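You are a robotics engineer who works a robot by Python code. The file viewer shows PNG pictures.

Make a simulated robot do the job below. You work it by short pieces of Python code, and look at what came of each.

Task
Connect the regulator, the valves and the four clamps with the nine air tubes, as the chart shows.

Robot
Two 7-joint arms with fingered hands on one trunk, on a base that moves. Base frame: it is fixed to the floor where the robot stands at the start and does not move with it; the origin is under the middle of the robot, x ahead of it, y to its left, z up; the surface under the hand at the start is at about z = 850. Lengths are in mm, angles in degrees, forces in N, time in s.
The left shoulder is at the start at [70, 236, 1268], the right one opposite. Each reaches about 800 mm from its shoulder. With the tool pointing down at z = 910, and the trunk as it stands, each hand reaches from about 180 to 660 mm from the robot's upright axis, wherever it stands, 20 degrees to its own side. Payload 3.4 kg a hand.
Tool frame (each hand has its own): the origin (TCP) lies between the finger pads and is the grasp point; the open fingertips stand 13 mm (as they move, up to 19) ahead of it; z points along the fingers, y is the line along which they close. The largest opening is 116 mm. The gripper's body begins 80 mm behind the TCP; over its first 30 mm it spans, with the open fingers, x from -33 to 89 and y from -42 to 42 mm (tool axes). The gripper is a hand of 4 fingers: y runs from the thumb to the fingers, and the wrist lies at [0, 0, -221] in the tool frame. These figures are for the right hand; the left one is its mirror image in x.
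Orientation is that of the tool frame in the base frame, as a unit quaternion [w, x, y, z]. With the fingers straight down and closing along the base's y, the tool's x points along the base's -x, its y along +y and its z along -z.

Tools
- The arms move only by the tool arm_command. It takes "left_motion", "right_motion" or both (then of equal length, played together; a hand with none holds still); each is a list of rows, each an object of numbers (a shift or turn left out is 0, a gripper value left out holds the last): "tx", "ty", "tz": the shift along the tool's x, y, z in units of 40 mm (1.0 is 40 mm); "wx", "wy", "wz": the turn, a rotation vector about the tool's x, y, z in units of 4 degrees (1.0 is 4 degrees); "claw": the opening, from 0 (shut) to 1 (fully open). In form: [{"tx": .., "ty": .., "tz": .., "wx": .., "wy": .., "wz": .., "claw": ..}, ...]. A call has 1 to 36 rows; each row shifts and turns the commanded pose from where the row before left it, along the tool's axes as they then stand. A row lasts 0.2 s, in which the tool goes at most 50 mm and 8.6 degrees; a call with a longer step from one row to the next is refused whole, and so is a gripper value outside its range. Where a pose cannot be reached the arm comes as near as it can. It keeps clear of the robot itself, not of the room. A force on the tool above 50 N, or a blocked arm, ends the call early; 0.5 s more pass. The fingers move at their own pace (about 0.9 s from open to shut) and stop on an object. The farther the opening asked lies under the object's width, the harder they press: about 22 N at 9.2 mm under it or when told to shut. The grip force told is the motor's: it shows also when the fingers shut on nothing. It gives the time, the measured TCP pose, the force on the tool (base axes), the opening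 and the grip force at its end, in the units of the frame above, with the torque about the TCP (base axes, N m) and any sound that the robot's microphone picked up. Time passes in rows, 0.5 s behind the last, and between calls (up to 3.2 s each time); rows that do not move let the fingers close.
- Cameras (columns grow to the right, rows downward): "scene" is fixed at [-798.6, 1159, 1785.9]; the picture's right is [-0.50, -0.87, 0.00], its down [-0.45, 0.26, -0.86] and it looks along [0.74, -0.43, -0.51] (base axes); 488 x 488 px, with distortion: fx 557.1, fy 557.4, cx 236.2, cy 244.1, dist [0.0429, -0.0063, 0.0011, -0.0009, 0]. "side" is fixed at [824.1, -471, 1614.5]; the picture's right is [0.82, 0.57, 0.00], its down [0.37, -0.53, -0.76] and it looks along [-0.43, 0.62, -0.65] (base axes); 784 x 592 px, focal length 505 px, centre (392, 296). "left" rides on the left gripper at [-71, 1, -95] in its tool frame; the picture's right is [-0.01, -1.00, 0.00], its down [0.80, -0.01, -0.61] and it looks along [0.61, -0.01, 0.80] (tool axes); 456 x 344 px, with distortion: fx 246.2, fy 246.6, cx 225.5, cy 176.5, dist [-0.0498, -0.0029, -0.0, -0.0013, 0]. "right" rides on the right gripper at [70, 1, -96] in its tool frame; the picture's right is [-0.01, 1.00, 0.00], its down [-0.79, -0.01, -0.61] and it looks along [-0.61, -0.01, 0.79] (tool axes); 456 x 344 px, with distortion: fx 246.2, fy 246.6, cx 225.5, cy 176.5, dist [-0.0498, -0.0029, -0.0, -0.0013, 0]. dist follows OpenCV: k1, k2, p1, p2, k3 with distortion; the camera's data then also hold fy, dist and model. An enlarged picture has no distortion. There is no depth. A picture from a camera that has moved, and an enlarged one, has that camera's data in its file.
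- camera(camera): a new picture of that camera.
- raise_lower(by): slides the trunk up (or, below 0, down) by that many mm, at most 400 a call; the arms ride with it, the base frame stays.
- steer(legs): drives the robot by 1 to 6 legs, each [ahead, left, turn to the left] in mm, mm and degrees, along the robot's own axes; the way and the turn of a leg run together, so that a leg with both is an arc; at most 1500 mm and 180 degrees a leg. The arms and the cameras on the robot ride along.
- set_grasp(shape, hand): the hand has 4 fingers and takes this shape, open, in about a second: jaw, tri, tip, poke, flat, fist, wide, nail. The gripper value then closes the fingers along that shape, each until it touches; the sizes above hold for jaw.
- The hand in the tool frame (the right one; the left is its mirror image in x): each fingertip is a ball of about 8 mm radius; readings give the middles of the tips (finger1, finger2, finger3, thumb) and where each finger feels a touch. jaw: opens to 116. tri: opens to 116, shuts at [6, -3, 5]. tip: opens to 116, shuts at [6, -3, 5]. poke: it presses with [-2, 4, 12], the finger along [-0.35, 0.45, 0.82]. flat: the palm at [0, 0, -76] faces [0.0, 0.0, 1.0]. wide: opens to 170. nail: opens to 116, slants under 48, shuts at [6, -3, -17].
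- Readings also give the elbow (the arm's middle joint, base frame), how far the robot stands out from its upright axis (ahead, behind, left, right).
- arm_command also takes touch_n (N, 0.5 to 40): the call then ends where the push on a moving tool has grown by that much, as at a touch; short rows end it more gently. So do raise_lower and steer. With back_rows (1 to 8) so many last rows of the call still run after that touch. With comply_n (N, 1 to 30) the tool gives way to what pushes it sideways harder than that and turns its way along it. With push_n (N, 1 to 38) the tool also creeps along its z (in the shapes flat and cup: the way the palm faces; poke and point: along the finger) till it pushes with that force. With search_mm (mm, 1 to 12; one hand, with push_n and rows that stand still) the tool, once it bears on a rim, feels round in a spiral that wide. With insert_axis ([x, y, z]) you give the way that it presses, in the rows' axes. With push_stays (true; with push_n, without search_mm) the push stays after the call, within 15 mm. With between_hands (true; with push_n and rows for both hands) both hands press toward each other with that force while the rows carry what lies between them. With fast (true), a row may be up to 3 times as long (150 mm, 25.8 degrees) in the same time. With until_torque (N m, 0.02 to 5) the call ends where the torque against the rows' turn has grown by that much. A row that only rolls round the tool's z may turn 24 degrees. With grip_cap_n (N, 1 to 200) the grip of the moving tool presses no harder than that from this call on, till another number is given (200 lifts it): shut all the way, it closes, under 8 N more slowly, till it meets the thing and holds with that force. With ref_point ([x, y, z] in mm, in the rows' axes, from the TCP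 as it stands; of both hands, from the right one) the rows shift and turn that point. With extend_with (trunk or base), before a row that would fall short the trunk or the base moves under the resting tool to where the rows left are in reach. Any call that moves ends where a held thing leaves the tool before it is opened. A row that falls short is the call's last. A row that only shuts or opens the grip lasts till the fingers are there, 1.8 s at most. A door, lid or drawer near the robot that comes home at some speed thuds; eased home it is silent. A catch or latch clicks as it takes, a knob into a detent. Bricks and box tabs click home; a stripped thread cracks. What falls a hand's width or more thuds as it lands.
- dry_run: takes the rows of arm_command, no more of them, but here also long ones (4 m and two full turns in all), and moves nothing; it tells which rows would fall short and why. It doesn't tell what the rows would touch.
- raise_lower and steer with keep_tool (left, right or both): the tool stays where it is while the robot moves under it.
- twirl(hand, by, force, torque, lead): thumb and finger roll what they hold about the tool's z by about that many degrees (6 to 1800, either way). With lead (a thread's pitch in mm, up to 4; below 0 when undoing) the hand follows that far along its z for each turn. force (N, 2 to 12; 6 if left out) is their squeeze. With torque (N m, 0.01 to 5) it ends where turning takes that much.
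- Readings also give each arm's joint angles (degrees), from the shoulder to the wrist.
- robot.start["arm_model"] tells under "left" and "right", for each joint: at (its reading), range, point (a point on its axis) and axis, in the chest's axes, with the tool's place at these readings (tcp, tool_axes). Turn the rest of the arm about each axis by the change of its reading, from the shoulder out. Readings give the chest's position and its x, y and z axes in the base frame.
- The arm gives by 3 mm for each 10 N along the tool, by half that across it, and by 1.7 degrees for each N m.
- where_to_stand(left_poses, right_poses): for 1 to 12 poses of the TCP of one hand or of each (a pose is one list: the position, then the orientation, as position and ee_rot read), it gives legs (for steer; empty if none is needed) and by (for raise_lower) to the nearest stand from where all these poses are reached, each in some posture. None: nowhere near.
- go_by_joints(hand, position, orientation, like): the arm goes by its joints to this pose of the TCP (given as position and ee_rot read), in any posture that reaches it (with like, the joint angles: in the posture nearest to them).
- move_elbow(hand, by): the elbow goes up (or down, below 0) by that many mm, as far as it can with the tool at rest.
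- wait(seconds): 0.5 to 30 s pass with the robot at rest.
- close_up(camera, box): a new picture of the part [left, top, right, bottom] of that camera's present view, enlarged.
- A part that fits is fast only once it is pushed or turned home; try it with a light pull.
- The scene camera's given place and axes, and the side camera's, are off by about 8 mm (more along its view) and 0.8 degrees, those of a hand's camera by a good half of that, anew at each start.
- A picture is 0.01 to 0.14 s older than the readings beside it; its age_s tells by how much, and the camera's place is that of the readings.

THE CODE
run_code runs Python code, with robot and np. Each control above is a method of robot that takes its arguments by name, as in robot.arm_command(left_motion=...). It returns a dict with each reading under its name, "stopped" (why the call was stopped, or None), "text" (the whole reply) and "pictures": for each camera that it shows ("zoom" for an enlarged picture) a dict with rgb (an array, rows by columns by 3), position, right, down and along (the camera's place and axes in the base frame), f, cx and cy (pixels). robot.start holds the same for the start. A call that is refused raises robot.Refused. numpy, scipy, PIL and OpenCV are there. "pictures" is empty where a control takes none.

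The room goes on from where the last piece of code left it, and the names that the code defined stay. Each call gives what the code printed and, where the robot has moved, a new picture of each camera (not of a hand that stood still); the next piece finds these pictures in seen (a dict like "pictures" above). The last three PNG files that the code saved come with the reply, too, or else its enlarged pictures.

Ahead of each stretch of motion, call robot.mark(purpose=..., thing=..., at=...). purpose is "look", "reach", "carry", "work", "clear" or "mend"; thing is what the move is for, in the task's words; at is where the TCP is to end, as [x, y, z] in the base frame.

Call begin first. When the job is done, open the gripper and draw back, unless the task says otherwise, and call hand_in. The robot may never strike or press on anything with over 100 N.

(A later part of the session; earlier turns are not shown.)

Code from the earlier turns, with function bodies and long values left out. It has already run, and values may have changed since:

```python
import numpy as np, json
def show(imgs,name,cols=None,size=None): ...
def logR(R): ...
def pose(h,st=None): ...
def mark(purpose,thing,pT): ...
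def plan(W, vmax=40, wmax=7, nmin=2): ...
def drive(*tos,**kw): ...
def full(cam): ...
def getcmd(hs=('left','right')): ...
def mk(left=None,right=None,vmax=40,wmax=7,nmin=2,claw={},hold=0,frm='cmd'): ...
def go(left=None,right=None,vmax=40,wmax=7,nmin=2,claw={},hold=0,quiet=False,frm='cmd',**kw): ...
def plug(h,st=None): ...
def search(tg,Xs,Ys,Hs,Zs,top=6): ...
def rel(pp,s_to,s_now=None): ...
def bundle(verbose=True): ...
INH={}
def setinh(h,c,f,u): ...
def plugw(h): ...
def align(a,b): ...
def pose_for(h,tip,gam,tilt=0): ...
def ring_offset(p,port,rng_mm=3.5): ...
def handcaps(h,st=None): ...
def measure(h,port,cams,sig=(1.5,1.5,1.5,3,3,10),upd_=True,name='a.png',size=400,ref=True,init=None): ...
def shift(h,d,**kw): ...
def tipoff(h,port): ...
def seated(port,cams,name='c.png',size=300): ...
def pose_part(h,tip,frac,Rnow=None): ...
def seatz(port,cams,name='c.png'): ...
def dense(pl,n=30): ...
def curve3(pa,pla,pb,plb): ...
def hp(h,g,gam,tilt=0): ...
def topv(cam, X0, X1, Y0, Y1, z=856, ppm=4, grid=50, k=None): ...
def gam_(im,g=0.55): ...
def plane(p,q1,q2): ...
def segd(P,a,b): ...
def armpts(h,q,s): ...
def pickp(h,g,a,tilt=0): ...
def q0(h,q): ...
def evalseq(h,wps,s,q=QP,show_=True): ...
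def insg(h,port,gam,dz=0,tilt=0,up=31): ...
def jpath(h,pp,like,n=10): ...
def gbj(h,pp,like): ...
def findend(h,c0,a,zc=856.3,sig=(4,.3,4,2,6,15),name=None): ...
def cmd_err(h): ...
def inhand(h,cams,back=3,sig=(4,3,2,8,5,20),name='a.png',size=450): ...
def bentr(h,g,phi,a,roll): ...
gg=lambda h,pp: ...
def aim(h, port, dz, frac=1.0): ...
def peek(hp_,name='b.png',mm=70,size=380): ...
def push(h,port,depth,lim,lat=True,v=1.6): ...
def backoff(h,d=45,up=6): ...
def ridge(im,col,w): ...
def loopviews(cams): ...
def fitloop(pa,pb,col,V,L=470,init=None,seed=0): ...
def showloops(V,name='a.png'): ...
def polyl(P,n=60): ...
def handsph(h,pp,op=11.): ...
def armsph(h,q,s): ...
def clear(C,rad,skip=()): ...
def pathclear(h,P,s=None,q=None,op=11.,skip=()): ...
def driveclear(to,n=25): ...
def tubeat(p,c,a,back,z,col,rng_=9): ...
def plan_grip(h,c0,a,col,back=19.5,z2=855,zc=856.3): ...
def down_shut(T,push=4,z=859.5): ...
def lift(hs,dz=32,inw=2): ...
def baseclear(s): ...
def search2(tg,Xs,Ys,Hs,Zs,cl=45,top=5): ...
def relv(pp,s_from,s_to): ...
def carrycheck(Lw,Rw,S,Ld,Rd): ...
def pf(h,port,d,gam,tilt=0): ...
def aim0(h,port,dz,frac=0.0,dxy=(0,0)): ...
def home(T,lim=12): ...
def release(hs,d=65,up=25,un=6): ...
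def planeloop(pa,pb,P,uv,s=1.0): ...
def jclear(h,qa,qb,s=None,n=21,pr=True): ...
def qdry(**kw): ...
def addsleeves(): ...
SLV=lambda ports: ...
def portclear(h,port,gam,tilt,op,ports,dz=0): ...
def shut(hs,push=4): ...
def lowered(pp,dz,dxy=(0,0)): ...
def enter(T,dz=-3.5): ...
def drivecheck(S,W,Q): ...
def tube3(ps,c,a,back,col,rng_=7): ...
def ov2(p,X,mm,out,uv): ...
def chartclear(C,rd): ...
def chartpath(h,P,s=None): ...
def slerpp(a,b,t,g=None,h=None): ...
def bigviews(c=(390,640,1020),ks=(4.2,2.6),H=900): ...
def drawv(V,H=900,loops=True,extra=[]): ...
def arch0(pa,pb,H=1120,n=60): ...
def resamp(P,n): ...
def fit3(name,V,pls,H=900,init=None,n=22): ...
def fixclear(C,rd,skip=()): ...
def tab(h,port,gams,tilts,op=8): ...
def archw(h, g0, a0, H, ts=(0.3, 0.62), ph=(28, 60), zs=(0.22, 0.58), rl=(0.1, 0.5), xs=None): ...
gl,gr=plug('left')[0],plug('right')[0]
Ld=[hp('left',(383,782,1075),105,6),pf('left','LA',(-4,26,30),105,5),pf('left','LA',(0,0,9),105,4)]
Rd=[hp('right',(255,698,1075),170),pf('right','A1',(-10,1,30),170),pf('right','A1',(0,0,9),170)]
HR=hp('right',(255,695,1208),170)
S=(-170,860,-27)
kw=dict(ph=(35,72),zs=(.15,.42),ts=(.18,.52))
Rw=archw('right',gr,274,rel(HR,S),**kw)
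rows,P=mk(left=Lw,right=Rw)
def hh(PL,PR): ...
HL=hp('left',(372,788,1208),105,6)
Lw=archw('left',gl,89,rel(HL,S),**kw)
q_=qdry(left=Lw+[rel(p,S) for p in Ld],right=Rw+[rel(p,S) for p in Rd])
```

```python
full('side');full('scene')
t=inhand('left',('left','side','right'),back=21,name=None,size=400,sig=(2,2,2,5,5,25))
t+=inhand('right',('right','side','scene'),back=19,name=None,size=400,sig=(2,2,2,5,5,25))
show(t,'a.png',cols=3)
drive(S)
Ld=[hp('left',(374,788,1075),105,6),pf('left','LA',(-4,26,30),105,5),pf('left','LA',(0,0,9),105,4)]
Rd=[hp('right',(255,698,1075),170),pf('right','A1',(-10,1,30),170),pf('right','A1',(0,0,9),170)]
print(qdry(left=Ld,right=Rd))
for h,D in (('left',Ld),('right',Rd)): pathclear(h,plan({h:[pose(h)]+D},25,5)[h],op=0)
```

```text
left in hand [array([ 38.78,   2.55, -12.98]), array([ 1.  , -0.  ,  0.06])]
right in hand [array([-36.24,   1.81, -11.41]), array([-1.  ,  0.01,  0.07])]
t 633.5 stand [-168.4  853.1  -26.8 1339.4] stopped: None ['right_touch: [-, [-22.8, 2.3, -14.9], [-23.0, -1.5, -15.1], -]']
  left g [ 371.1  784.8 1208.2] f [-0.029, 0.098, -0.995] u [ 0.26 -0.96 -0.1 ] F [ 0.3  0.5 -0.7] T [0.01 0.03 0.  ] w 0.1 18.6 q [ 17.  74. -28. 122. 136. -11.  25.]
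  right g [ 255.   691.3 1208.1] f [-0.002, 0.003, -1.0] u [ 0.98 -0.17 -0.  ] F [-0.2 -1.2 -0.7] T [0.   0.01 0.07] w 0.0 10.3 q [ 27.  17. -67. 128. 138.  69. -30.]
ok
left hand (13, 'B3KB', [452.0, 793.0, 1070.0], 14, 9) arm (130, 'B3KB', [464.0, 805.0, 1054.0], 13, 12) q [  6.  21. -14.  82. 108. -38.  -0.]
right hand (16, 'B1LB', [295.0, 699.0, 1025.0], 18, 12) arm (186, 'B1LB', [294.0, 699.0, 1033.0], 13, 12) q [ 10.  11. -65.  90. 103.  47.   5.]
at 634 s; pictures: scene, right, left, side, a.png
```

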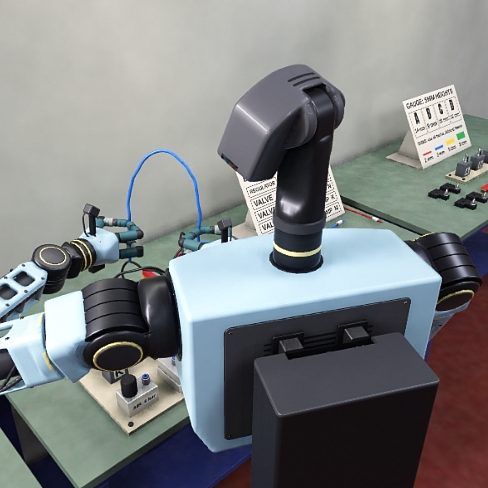

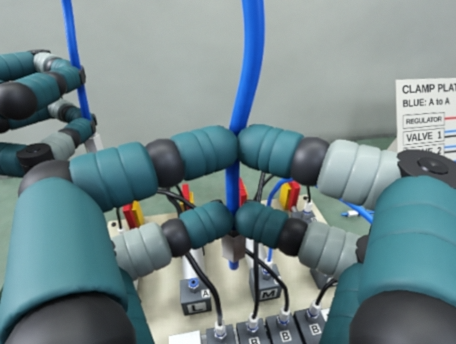

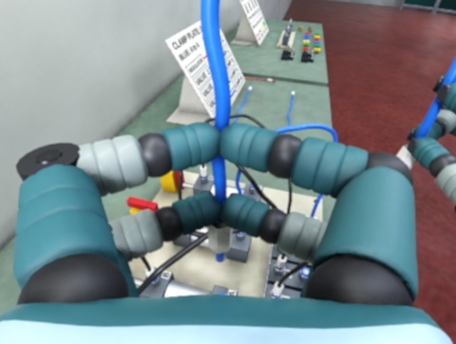

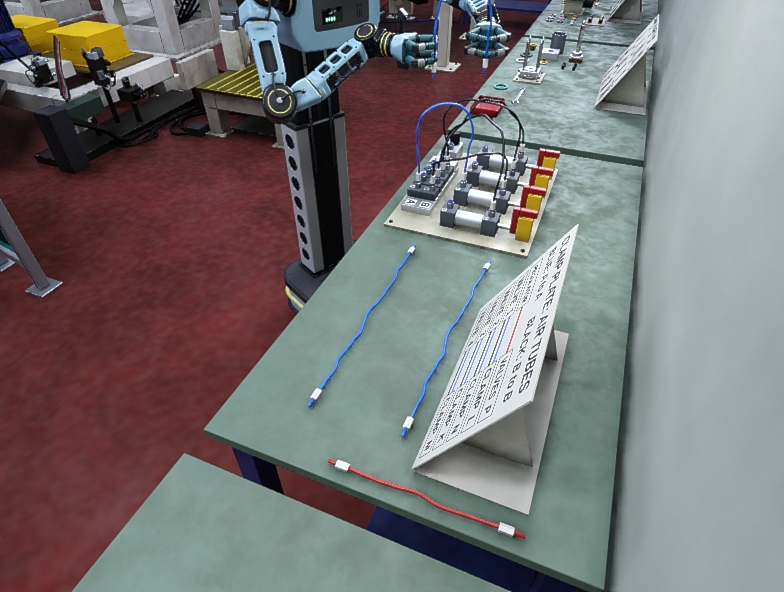

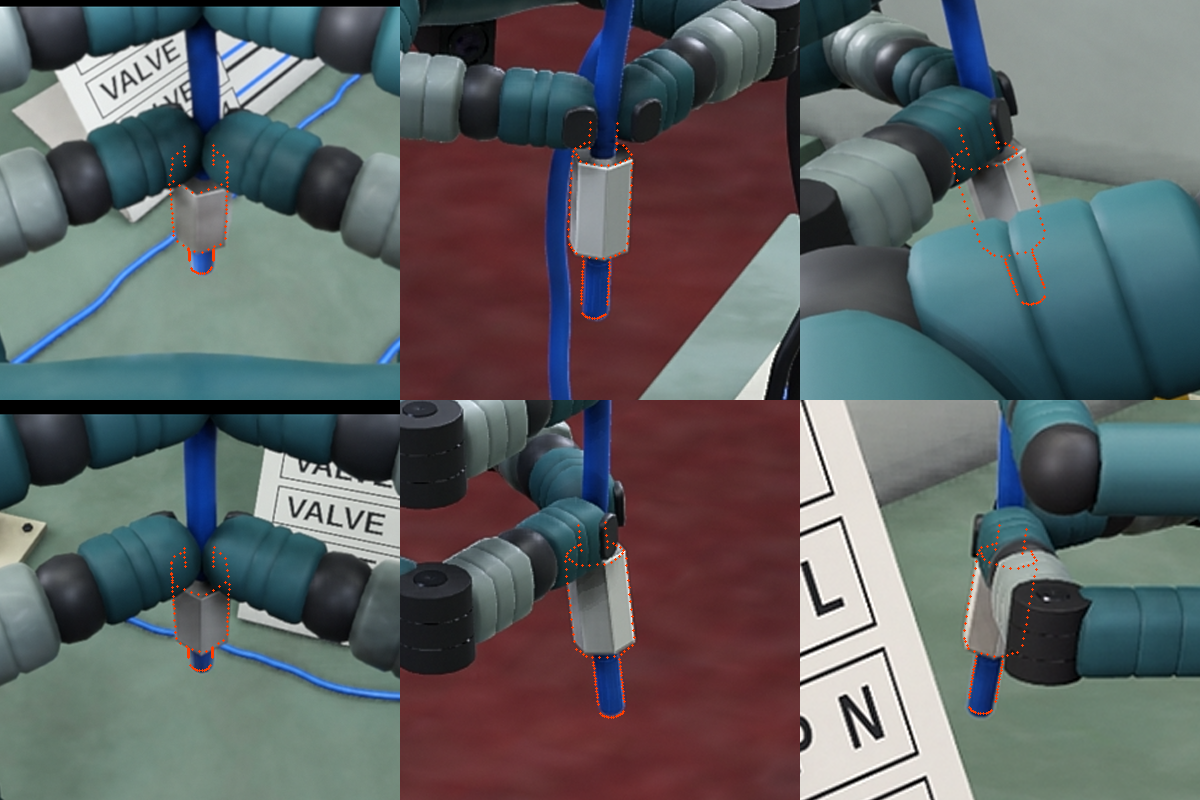

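```python
INH['left']=(np.array([40.,0,-15.2]),INH['left'][1],INH['left'][2]); INH['right']=(np.array([-37.8,1.3,-14.3]),INH['right'][1],INH['right'][2])
Ld=[hp('left',(372,790,1075),105,6),pf('left','LA',(-5,28,30),105,3),pf('left','LA',(0,0,9),105,1.5)]
Rd=[hp('right',(255,698,1075),170),pf('right','A1',(-10,1,30),170),pf('right','A1',(0,0,9),170)]
print(fixclear(*handsph('left',pf('left','LA',(0,0,-15),105,1.5),8),('LA',)))
r=go(left=Ld,right=Rd,vmax=24,wmax=5)
full('side'); full('scene')
measure('left','LA',('left','side','right'),name='a.png')
measure('right','A1',('right','side','left'),name='b.png')
```

```text
(20, 'KA', 47)
t 639.3 stand [-168.5  853.   -26.8 1338.6] stopped: None ['right_touch: [-, [-23.2, 4.1, -16.0], [-22.5, -1.6, -14.6], -]']
  left g [389.6 725.1 984.8] f [-0.029, 0.082, -0.996] u [ 0.26 -0.96 -0.09] F [ 0.1  0.6 -0.2] T [-0.04  0.04 -0.01] w 0.1 13.6 q [  9.  30. -26.  82. 131. -30. -13.]
  right g [269.6 696.9 979.2] f [-0.07, 0.027, -0.997] u [ 0.98 -0.17 -0.07] F [ 0.1 -0.  -0.4] T [ 0.01 -0.03 -0.01] w 0.0 10.0 q [ 19.  15. -76.  91. 111.  55.   8.]
  left port offset [ 0.37 -0.51] 1.06
  side port offset [0.13 0.04] 1.08
  right port offset [ 2.82 -2.82] 0.04
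 tip-port [-0.1 -0.5  9.3] f [-0.029, 0.021, -0.999] in hand [array([ 39.44,   0.25, -14.81]), array([ 1.  , -0.02,  0.06])]
  right port offset [ 2.19 -0.54] 1.07
  side port offset [-0.14 -0.16] 0.94
  left port offset [ 2.88 -2.88] 0.33
 tip-port [1.  0.4 8.9] f [-0.007, 0.004, -1.0] in hand [array([-36.76,  -0.96, -12.16]), array([-1.  ,  0.01,  0.07])]
at 643 s; pictures: scene, right, left, side, a.png, b.png
```

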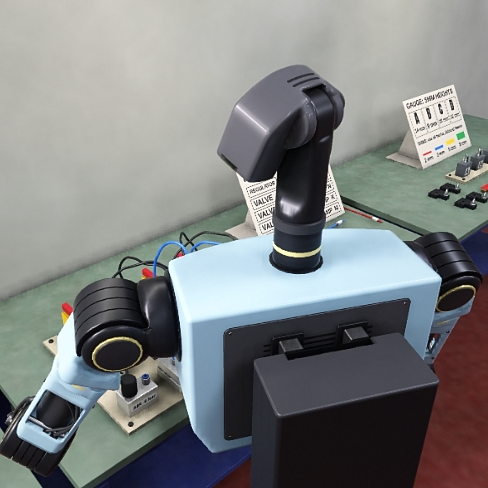

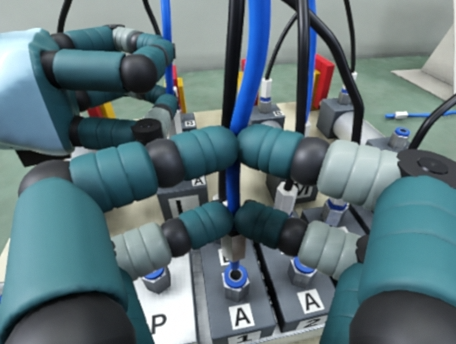

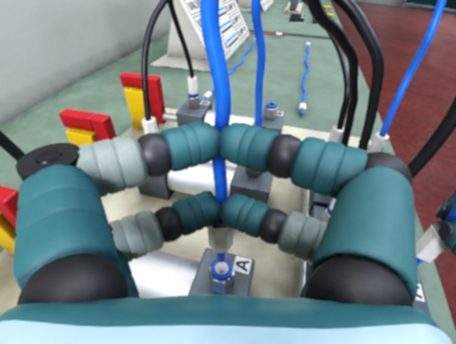

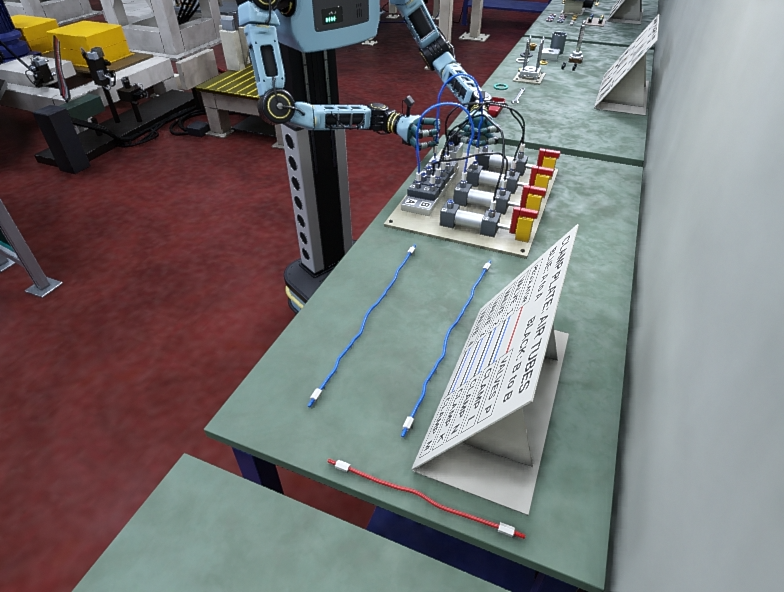

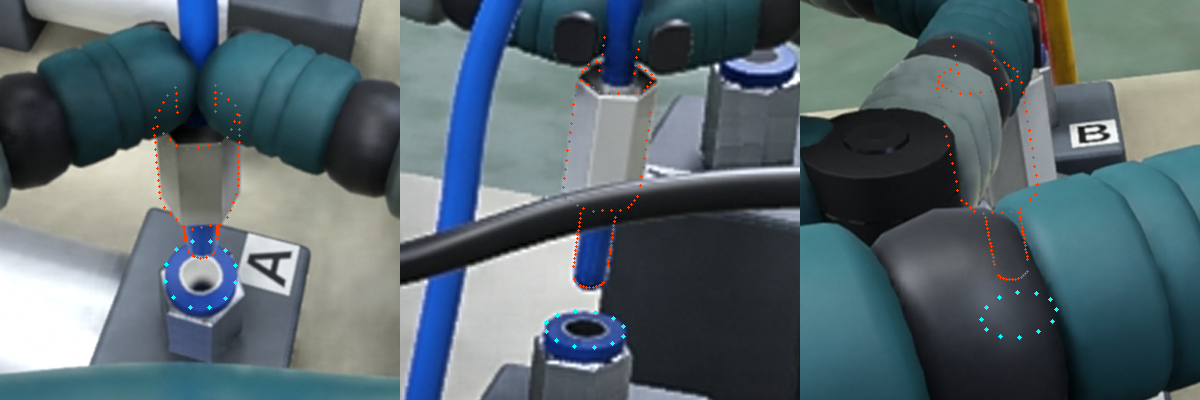

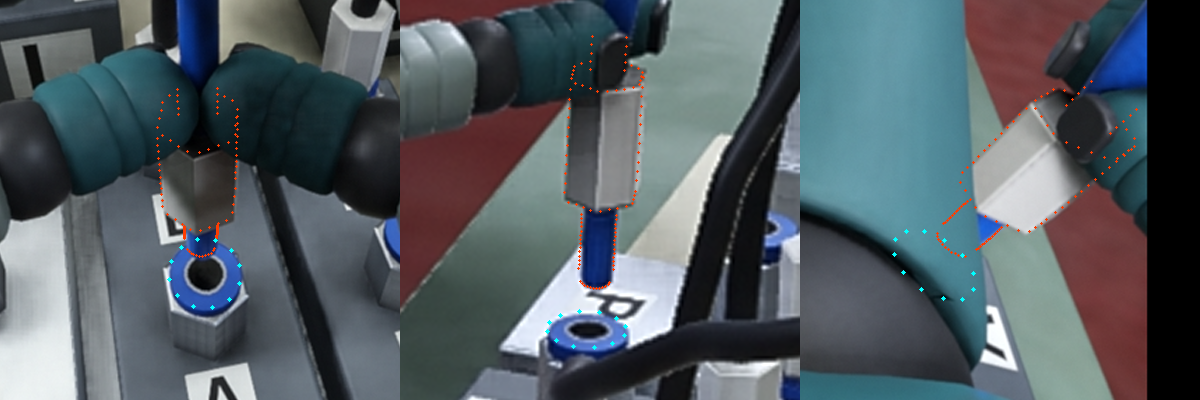

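```python
measure('left','LA',('left','side'),name=None); measure('right','A1',('right','side'),name=None)
print(cmd_err('left'),cmd_err('right'))
mark('work','push the blue tube into valve 1 A and clamp L A',pose('left')[0]+[0,0,-26])
enter({'left':'LA','right':'A1'})
full('side')
peek([('left','LA',('left','side')),('right','A1',('right','side'))],size=400)
```

```text
left port offset [ 0.38 -0.51] 1.05
  side port offset [0.14 0.04] 1.08
 tip-port [ 0.6 -0.4  9.4] f [-0.013, 0.023, -1.0] in hand [array([ 39.42,   0.56, -14.81]), array([ 1.  , -0.  ,  0.06])]
Traceback (most recent call last):
  File "code226", line 1, in <module>
    measure('left','LA',('left','side'),name=None); measure('right','A1',('right','side'),name=None)
    ~~~~~~~^^^^^^^^^^^^^^^^^^^^^^^^^^^^^^^^^^^^^^^
  File "code7", line 14, in show
    o.save(name)
    ~~~~~~^^^^^^
ValueError: unknown file extension:
at 646 s; pictures: 2724_zoom.png, 2725_zoom.png
```

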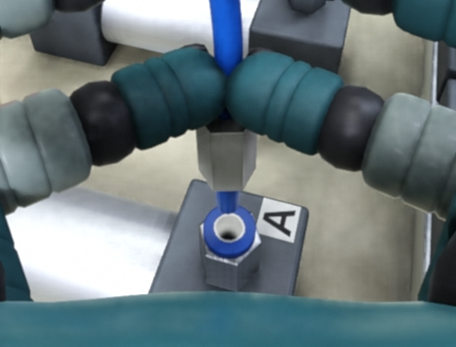

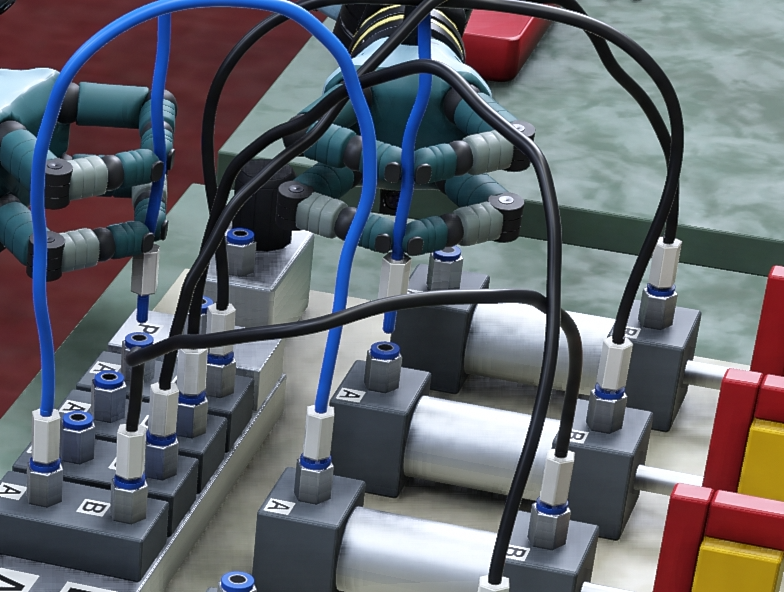

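```python
measure('right','A1',('right','side'),name='a.png')
print(cmd_err('left'),cmd_err('right'))
mark('work','push the blue tube into valve 1 A and clamp L A',pose('left')[0]+[0,0,-26])
enter({'left':'LA','right':'A1'})
full('side')
peek([('left','LA',('left','side')),('right','A1',('right','side'))],size=400)
```

```text
right port offset [ 2.19 -0.55] 1.08
  side port offset [-0.14 -0.15] 0.95
 tip-port [0.9 0.3 8.6] f [-0.001, -0.023, -1.0] in hand [array([-37.01,  -1.54, -12.48]), array([-1.  ,  0.04,  0.08])]
[-0.68 -0.21  0.97] [1.4  1.81 0.67]
t 655.3 stand [-168.5  853.   -26.8 1338.6] stopped: stopped in row 9 (left hand): the force on the tool changed by as much as was asked; the commanded pose now lies on the row's line, as far along as the tool got ['right_touch: [-, [-22.2, 3.2, -15.1], [-22.8, -1.9, -13.7], -]', "stopped in row 9 (left hand): the force on the tool changed by as much as was asked; the commanded pose now lies on the row's line, as far along as the tool got"]
  left g [389.9 725.9 975.4] f [-0.029, 0.086, -0.996] u [ 0.26 -0.96 -0.09] F [0.2 0.3 1.6] T [-0.01  0.    0.03] w 0.1 18.8 q [ 10.  29. -25.  80. 131. -32. -15.]
  right g [268.4 697.1 968.9] f [-0.07, 0.027, -0.997] u [ 0.98 -0.17 -0.07] F [-0.9 -0.4 -0.9] T [ 0.01  0.03 -0.01] w 0.0 10.0 q [ 18.  15. -76.  89. 110.  55.  10.]
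{'left': array([ 1. ,  0.6, -0.1]), 'right': array([-0.3,  0.6, -1.7])}
at 655 s; pictures: scene, right, left, side, a.png, b.png
```

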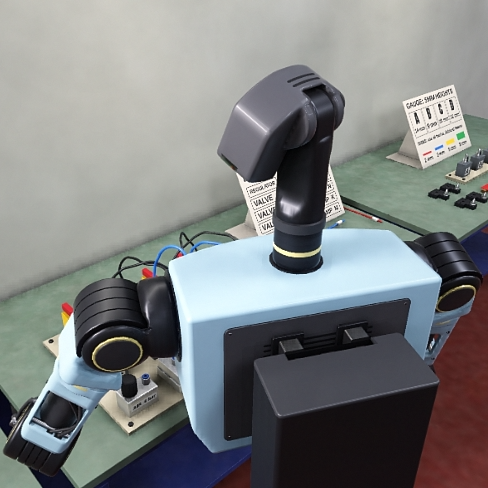

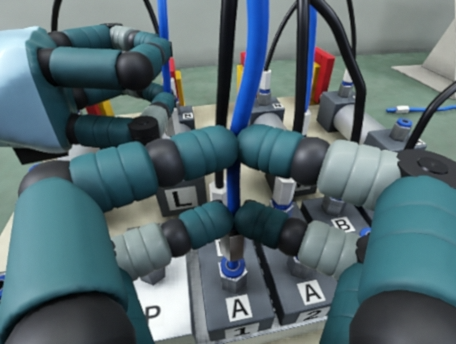

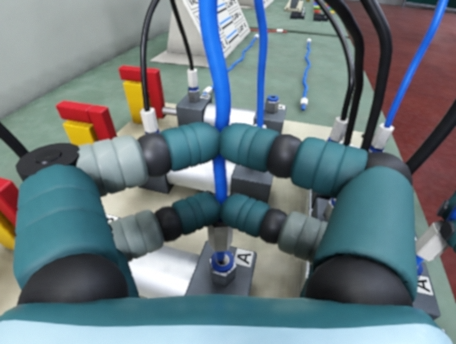

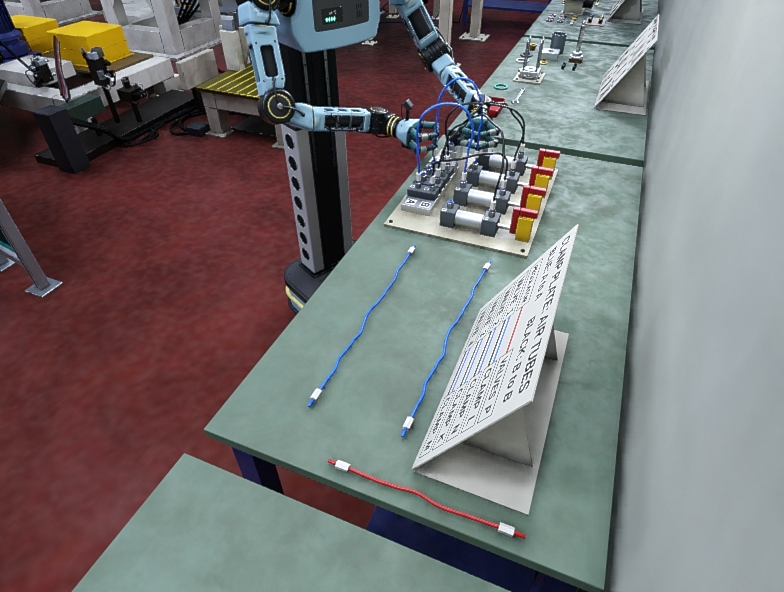

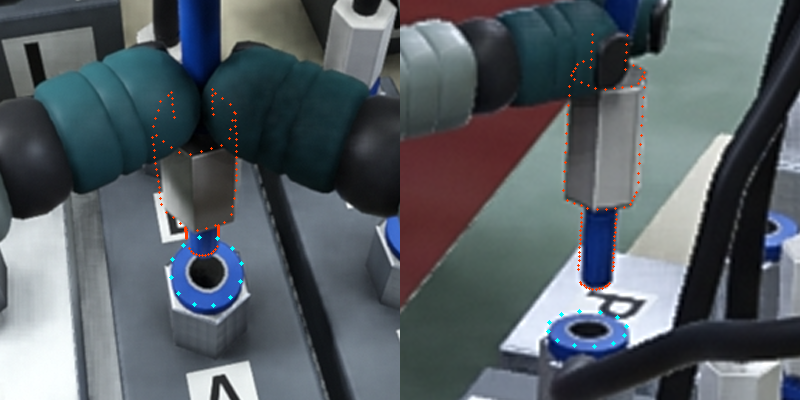

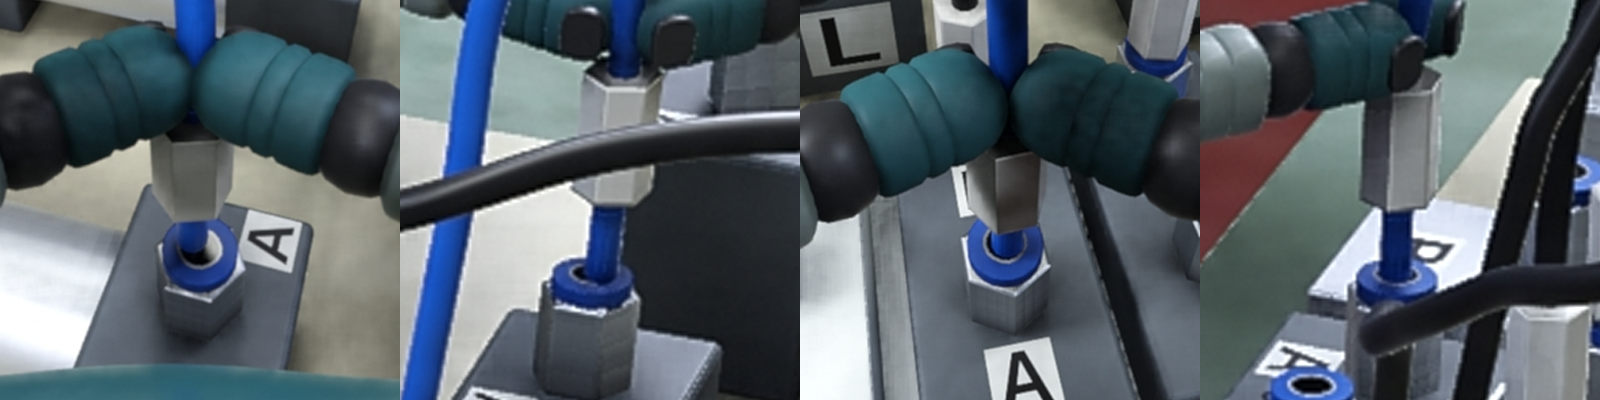

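```python
measure('left','LA',('left','side'),name='a.png',ref=False)
print(cmd_err('left'))
```

```text
tip-port [ 1.9 -0.3 -0.1] f [0.01, -0.003, -1.0] in hand [array([ 39.39,   0.79, -14.63]), array([1.  , 0.01, 0.1 ])]
[-1.24 -0.64 -0.53]
at 655 s; pictures: scene, side, a.png
```

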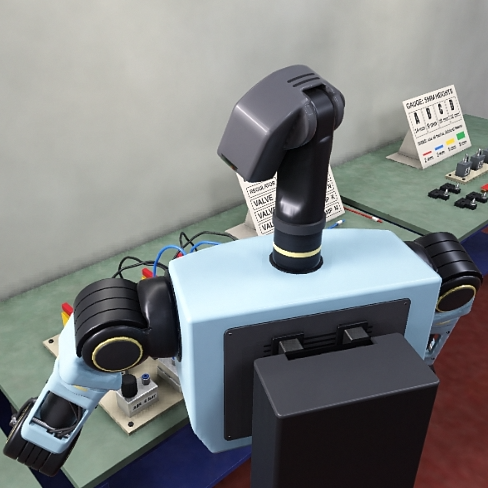

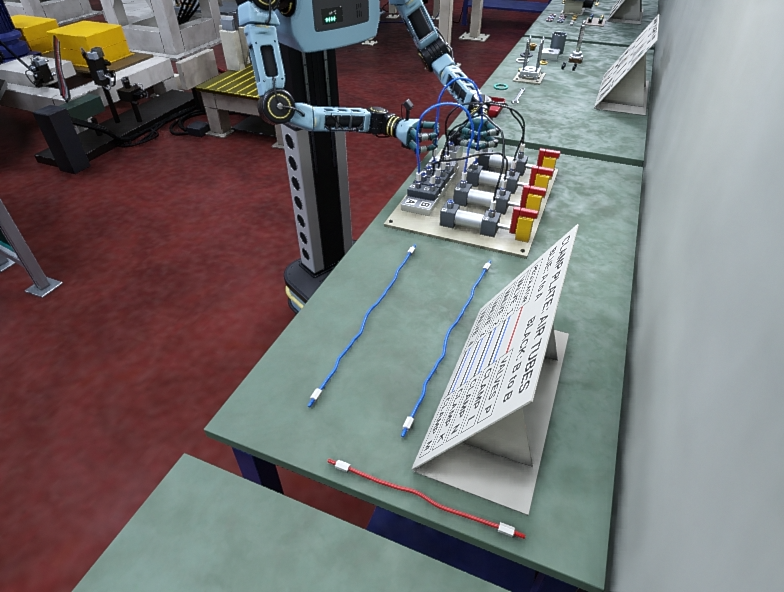

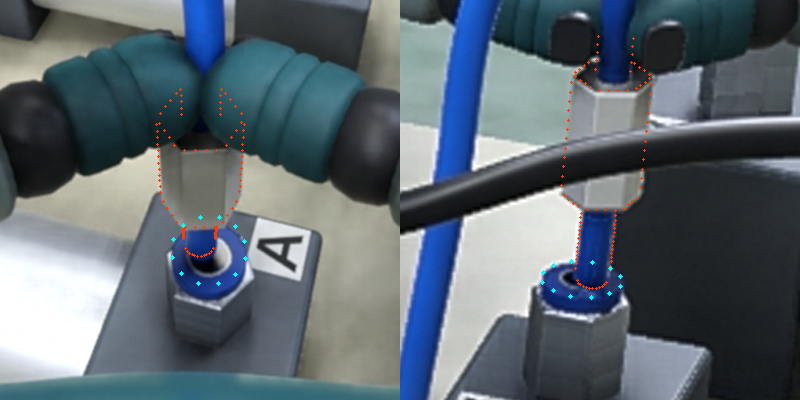

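```python
C=getcmd(['left'])['left']
r=go(left=[(C[0]+[-1.5,0.4,1.0],C[1]),(C[0]+[-1.4,0.4,-3.5],C[1])],vmax=1.3,touch_n=4)
print(tipoff('left','LA'))
full('side')
peek([('left','LA',('left','side'))],size=400)
```

```text
t 657.2 stand [-168.5  853.   -26.8 1338.6] stopped: stopped in row 7 (left hand): the force on the tool changed by as much as was asked; the commanded pose now lies on the row's line, as far along as the tool got ['right_touch: [-, [-23.4, 3.6, -15.5], [-23.4, -2.5, -14.1], -]', "stopped in row 7 (left hand): the force on the tool changed by as much as was asked; the commanded pose now lies on the row's line, as far along as the tool got"]
  left g [388.1 727.1 975.6] f [-0.029, 0.086, -0.996] u [ 0.26 -0.96 -0.09] F [-0.2 -0.2  3. ] T [ 0.04  0.02 -0.01] w 0.1 22.2 q [  9.  29. -25.  80. 131. -31. -14.]
[0.1 0.8 0.1]
at 657 s; pictures: scene, side, b.png
```

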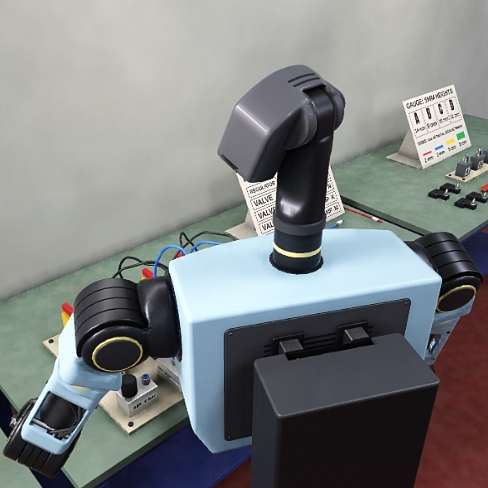

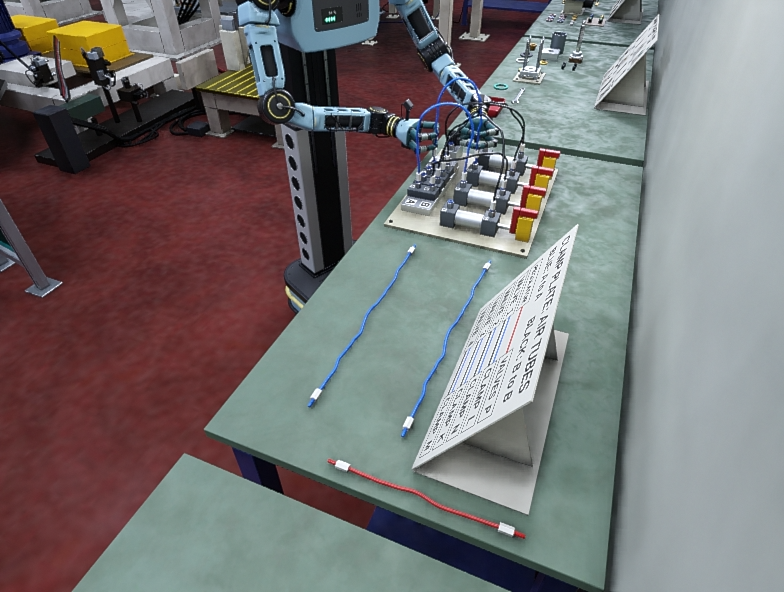

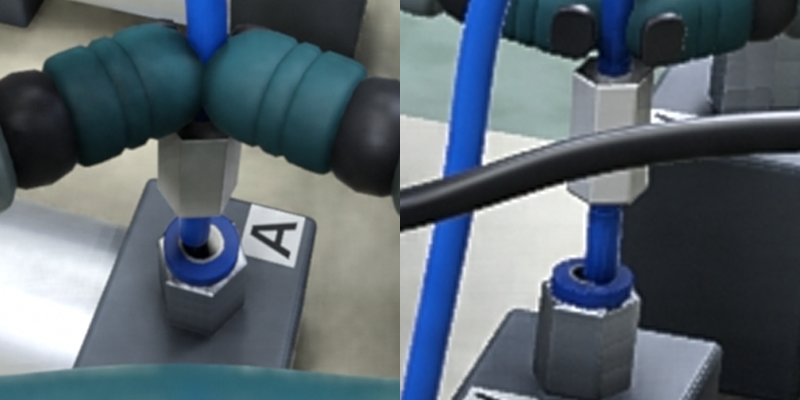

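```python
print(cmd_err('left'))
C=getcmd(['left'])['left']; e=cmd_err('left')
r=go(left=[(C[0]+[0,0,3.0-e[2]],C[1])],vmax=2.5)
full('side')
measure('left','LA',('left','side'),name='a.png'); print(cmd_err('left'))
```

```text
[-0.69 -1.33 -0.51]
t 658.5 stand [-168.5  853.   -26.8 1338.6] stopped: None ['right_touch: [-, [-23.4, 4.0, -15.6], [-23.5, -2.1, -14.2], -]']
  left g [387.3 726.9 977. ] f [-0.029, 0.084, -0.996] u [ 0.26 -0.96 -0.09] F [-0.   0.4  0.3] T [-0.02  0.04 -0.01] w 0.1 17.0 q [  9.  29. -25.  81. 131. -31. -14.]
  left port offset [0.1  1.59] 1.0
  side port offset [ 0.16 -0.12] 1.08
 tip-port [ 0.6 -4.   1. ] f [0.043, -0.171, -0.984] in hand [array([ 40.31,   1.28, -14.39]), array([0.96, 0.  , 0.26])]
[ 0.16 -0.91  0.99]
at 662 s; pictures: scene, side, a.png
```

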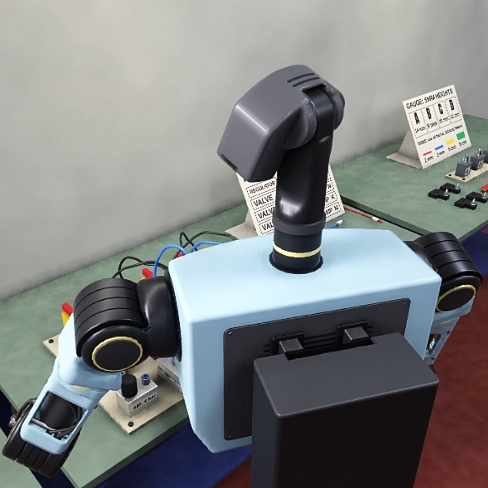

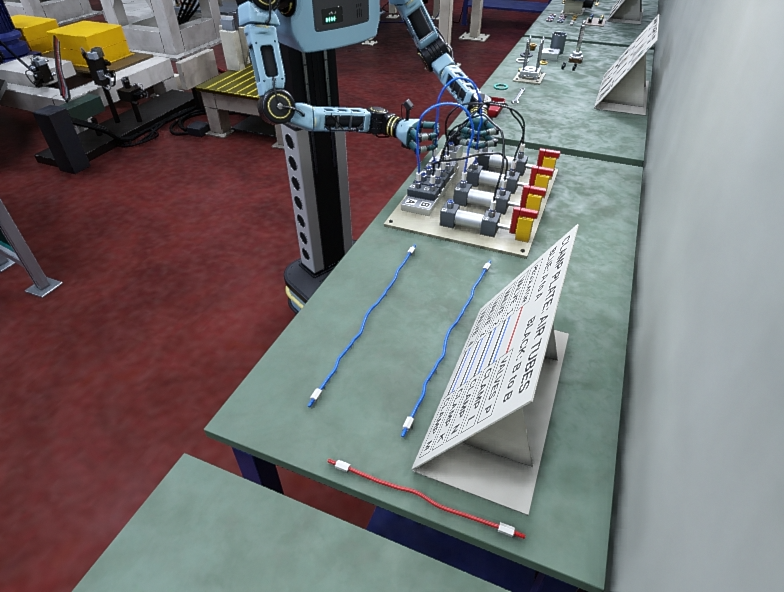

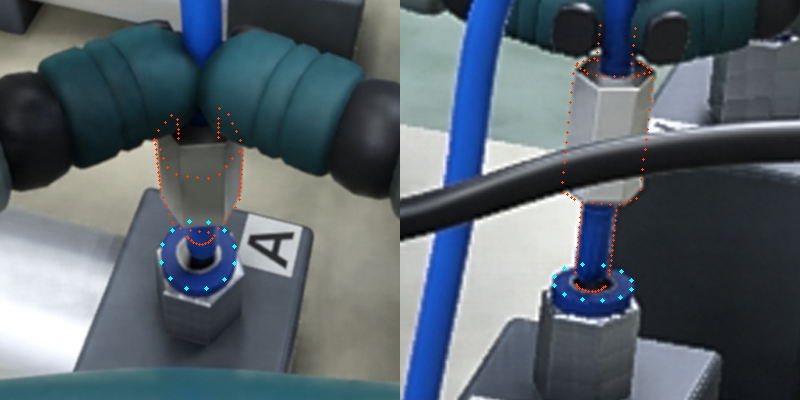

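```python
INH['left']=(np.array([39.42,0.56,-14.81]),np.array([.998,0,.06]),INH['left'][2])
measure('left','LA',('left','side'),name='a.png',sig=(1,1,1,1.5,1.5,10),size=600)
peek([('left','LA',('left','side'))],size=600,mm=45)
```

```text
left port offset [0.13 1.63] 1.0
  side port offset [ 0.16 -0.1 ] 1.07
 tip-port [-0.3 -0.8  1.9] f [-0.013, 0.011, -1.0] in hand [array([ 38.76,   1.39, -12.66]), array([ 1.  , -0.  ,  0.07])]
at 668 s; pictures: a.png, b.png
```

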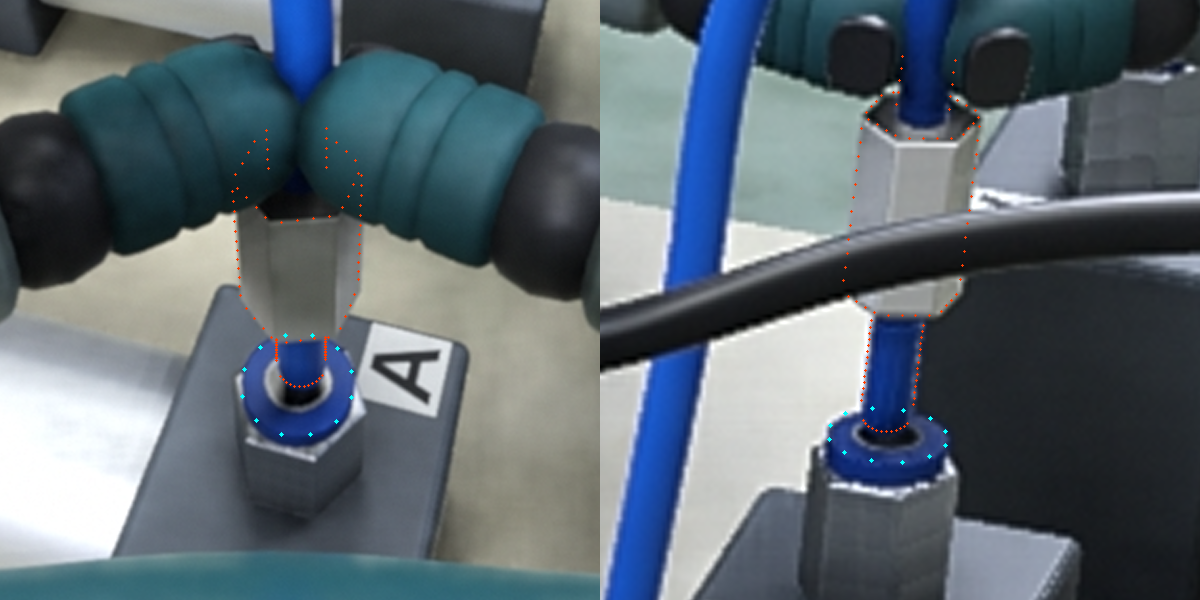

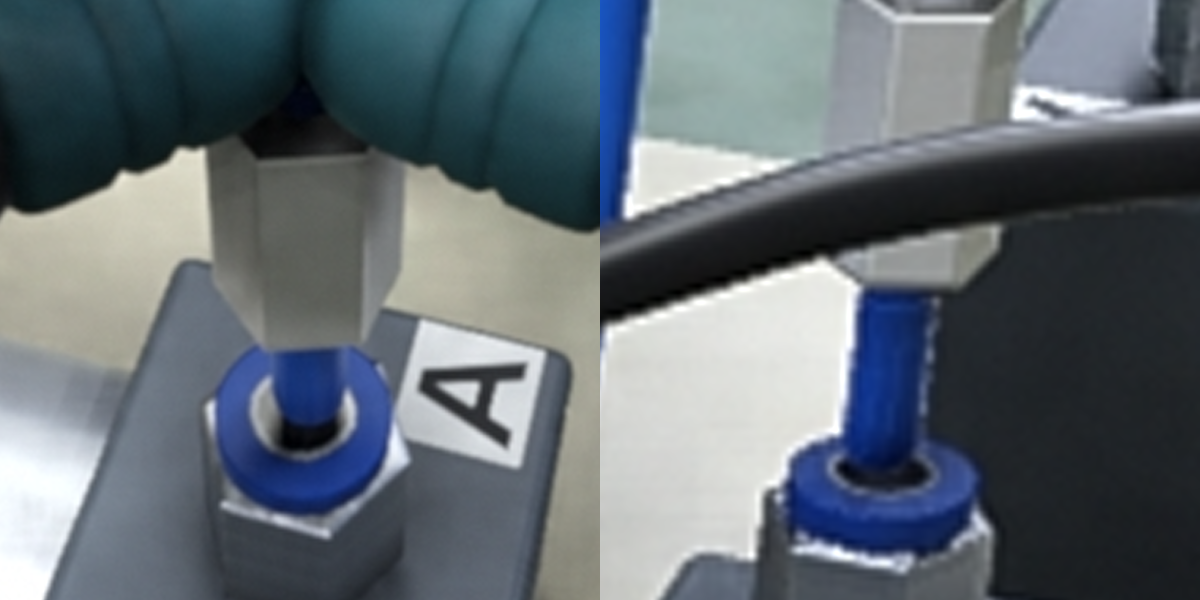

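```python
C=getcmd(['left'])['left']
r=go(left=[(C[0]+[0.1,1.0,-1.5],C[1]),(C[0]+[0.1,1.0,-6.3],C[1])],vmax=1.3,touch_n=4)
print(tipoff('left','LA'))
full('side')
peek([('left','LA',('left','side'))],size=400)
```

```text
t 673.6 stand [-168.5  853.   -26.8 1338.6] stopped: None ['right_touch: [-, [-23.0, 3.4, -14.9], [-23.0, -1.6, -13.8], -]']
  left g [388.4 727.2 972.3] f [-0.029, 0.084, -0.996] u [ 0.26 -0.96 -0.09] F [0.7 0.1 2.6] T [0.   0.   0.02] w 0.1 19.1 q [  9.  28. -25.  79. 131. -32. -15.]
[ 0.9 -0.5 -2.8]
at 674 s; pictures: scene, left, side, b.png
```

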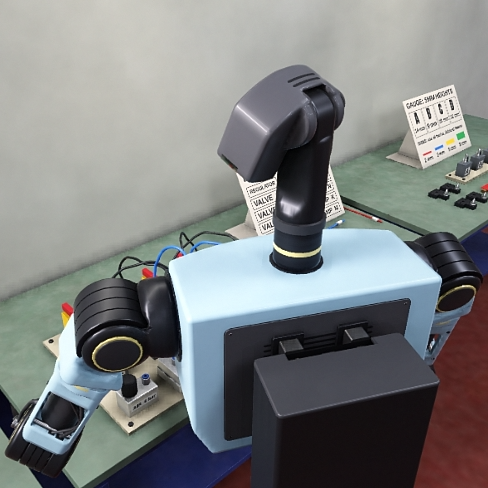

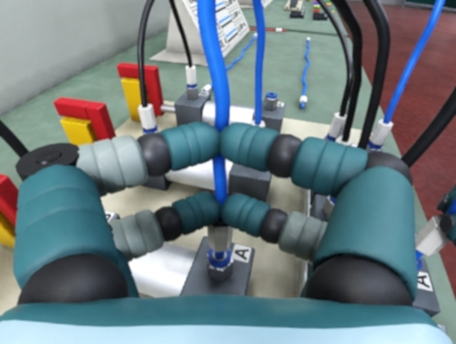

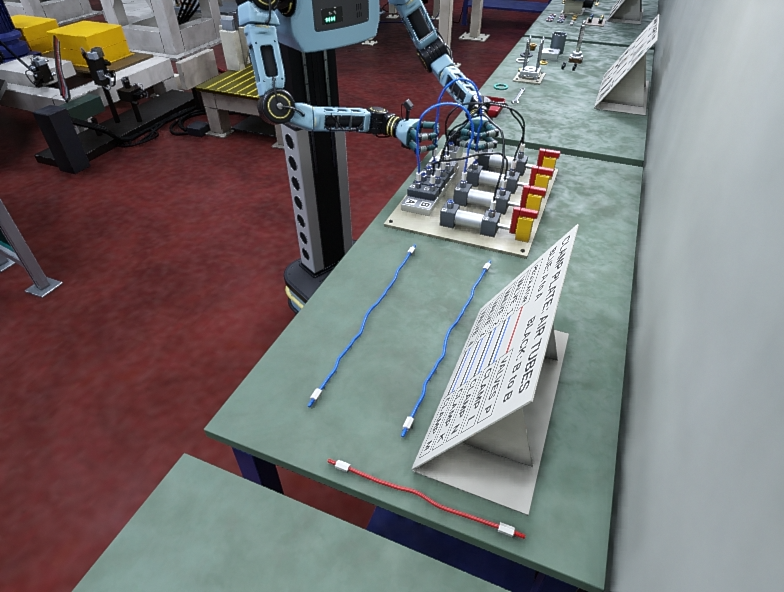

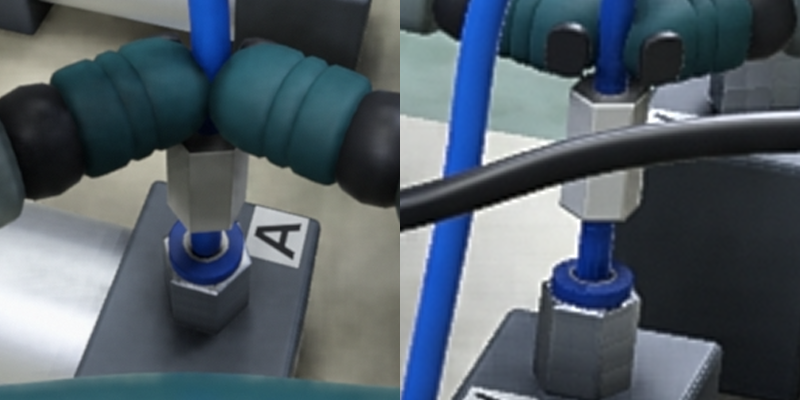

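```python
r=home({'left':17.0,'right':17.0},15)
full('side')
peek([('left','LA',('left','side')),('right','A1',('right','side'))],size=400)
```

```text
t 676.8 stand [-168.5  853.   -26.8 1338.7] stopped: None ['left_touch: [-, [22.8, 4.0, -15.2], [21.5, -1.0, -16.7], -]', 'right_touch: [-, [-24.3, 6.0, -14.8], [-23.2, -3.8, -13.8], -]', 'heard: snap, snap']
  left g [387.1 727.  959.7] f [-0.027, 0.084, -0.996] u [ 0.26 -0.96 -0.09] F [ 0.4  1.1 10.3] T [0.17 0.01 0.01] w 0.1 22.4 q [  9.  26. -24.  76. 131. -34. -18.]
  right g [267.8 697.  955.6] f [-0.068, 0.025, -0.997] u [ 0.98 -0.17 -0.07] F [ 0.1 -0.8  6.6] T [ 0.01  0.11 -0.01] w 0.0 5.1 q [ 18.  14. -76.  86. 108.  54.  14.]
at 677 s; pictures: scene, right, left, side, b.png
```

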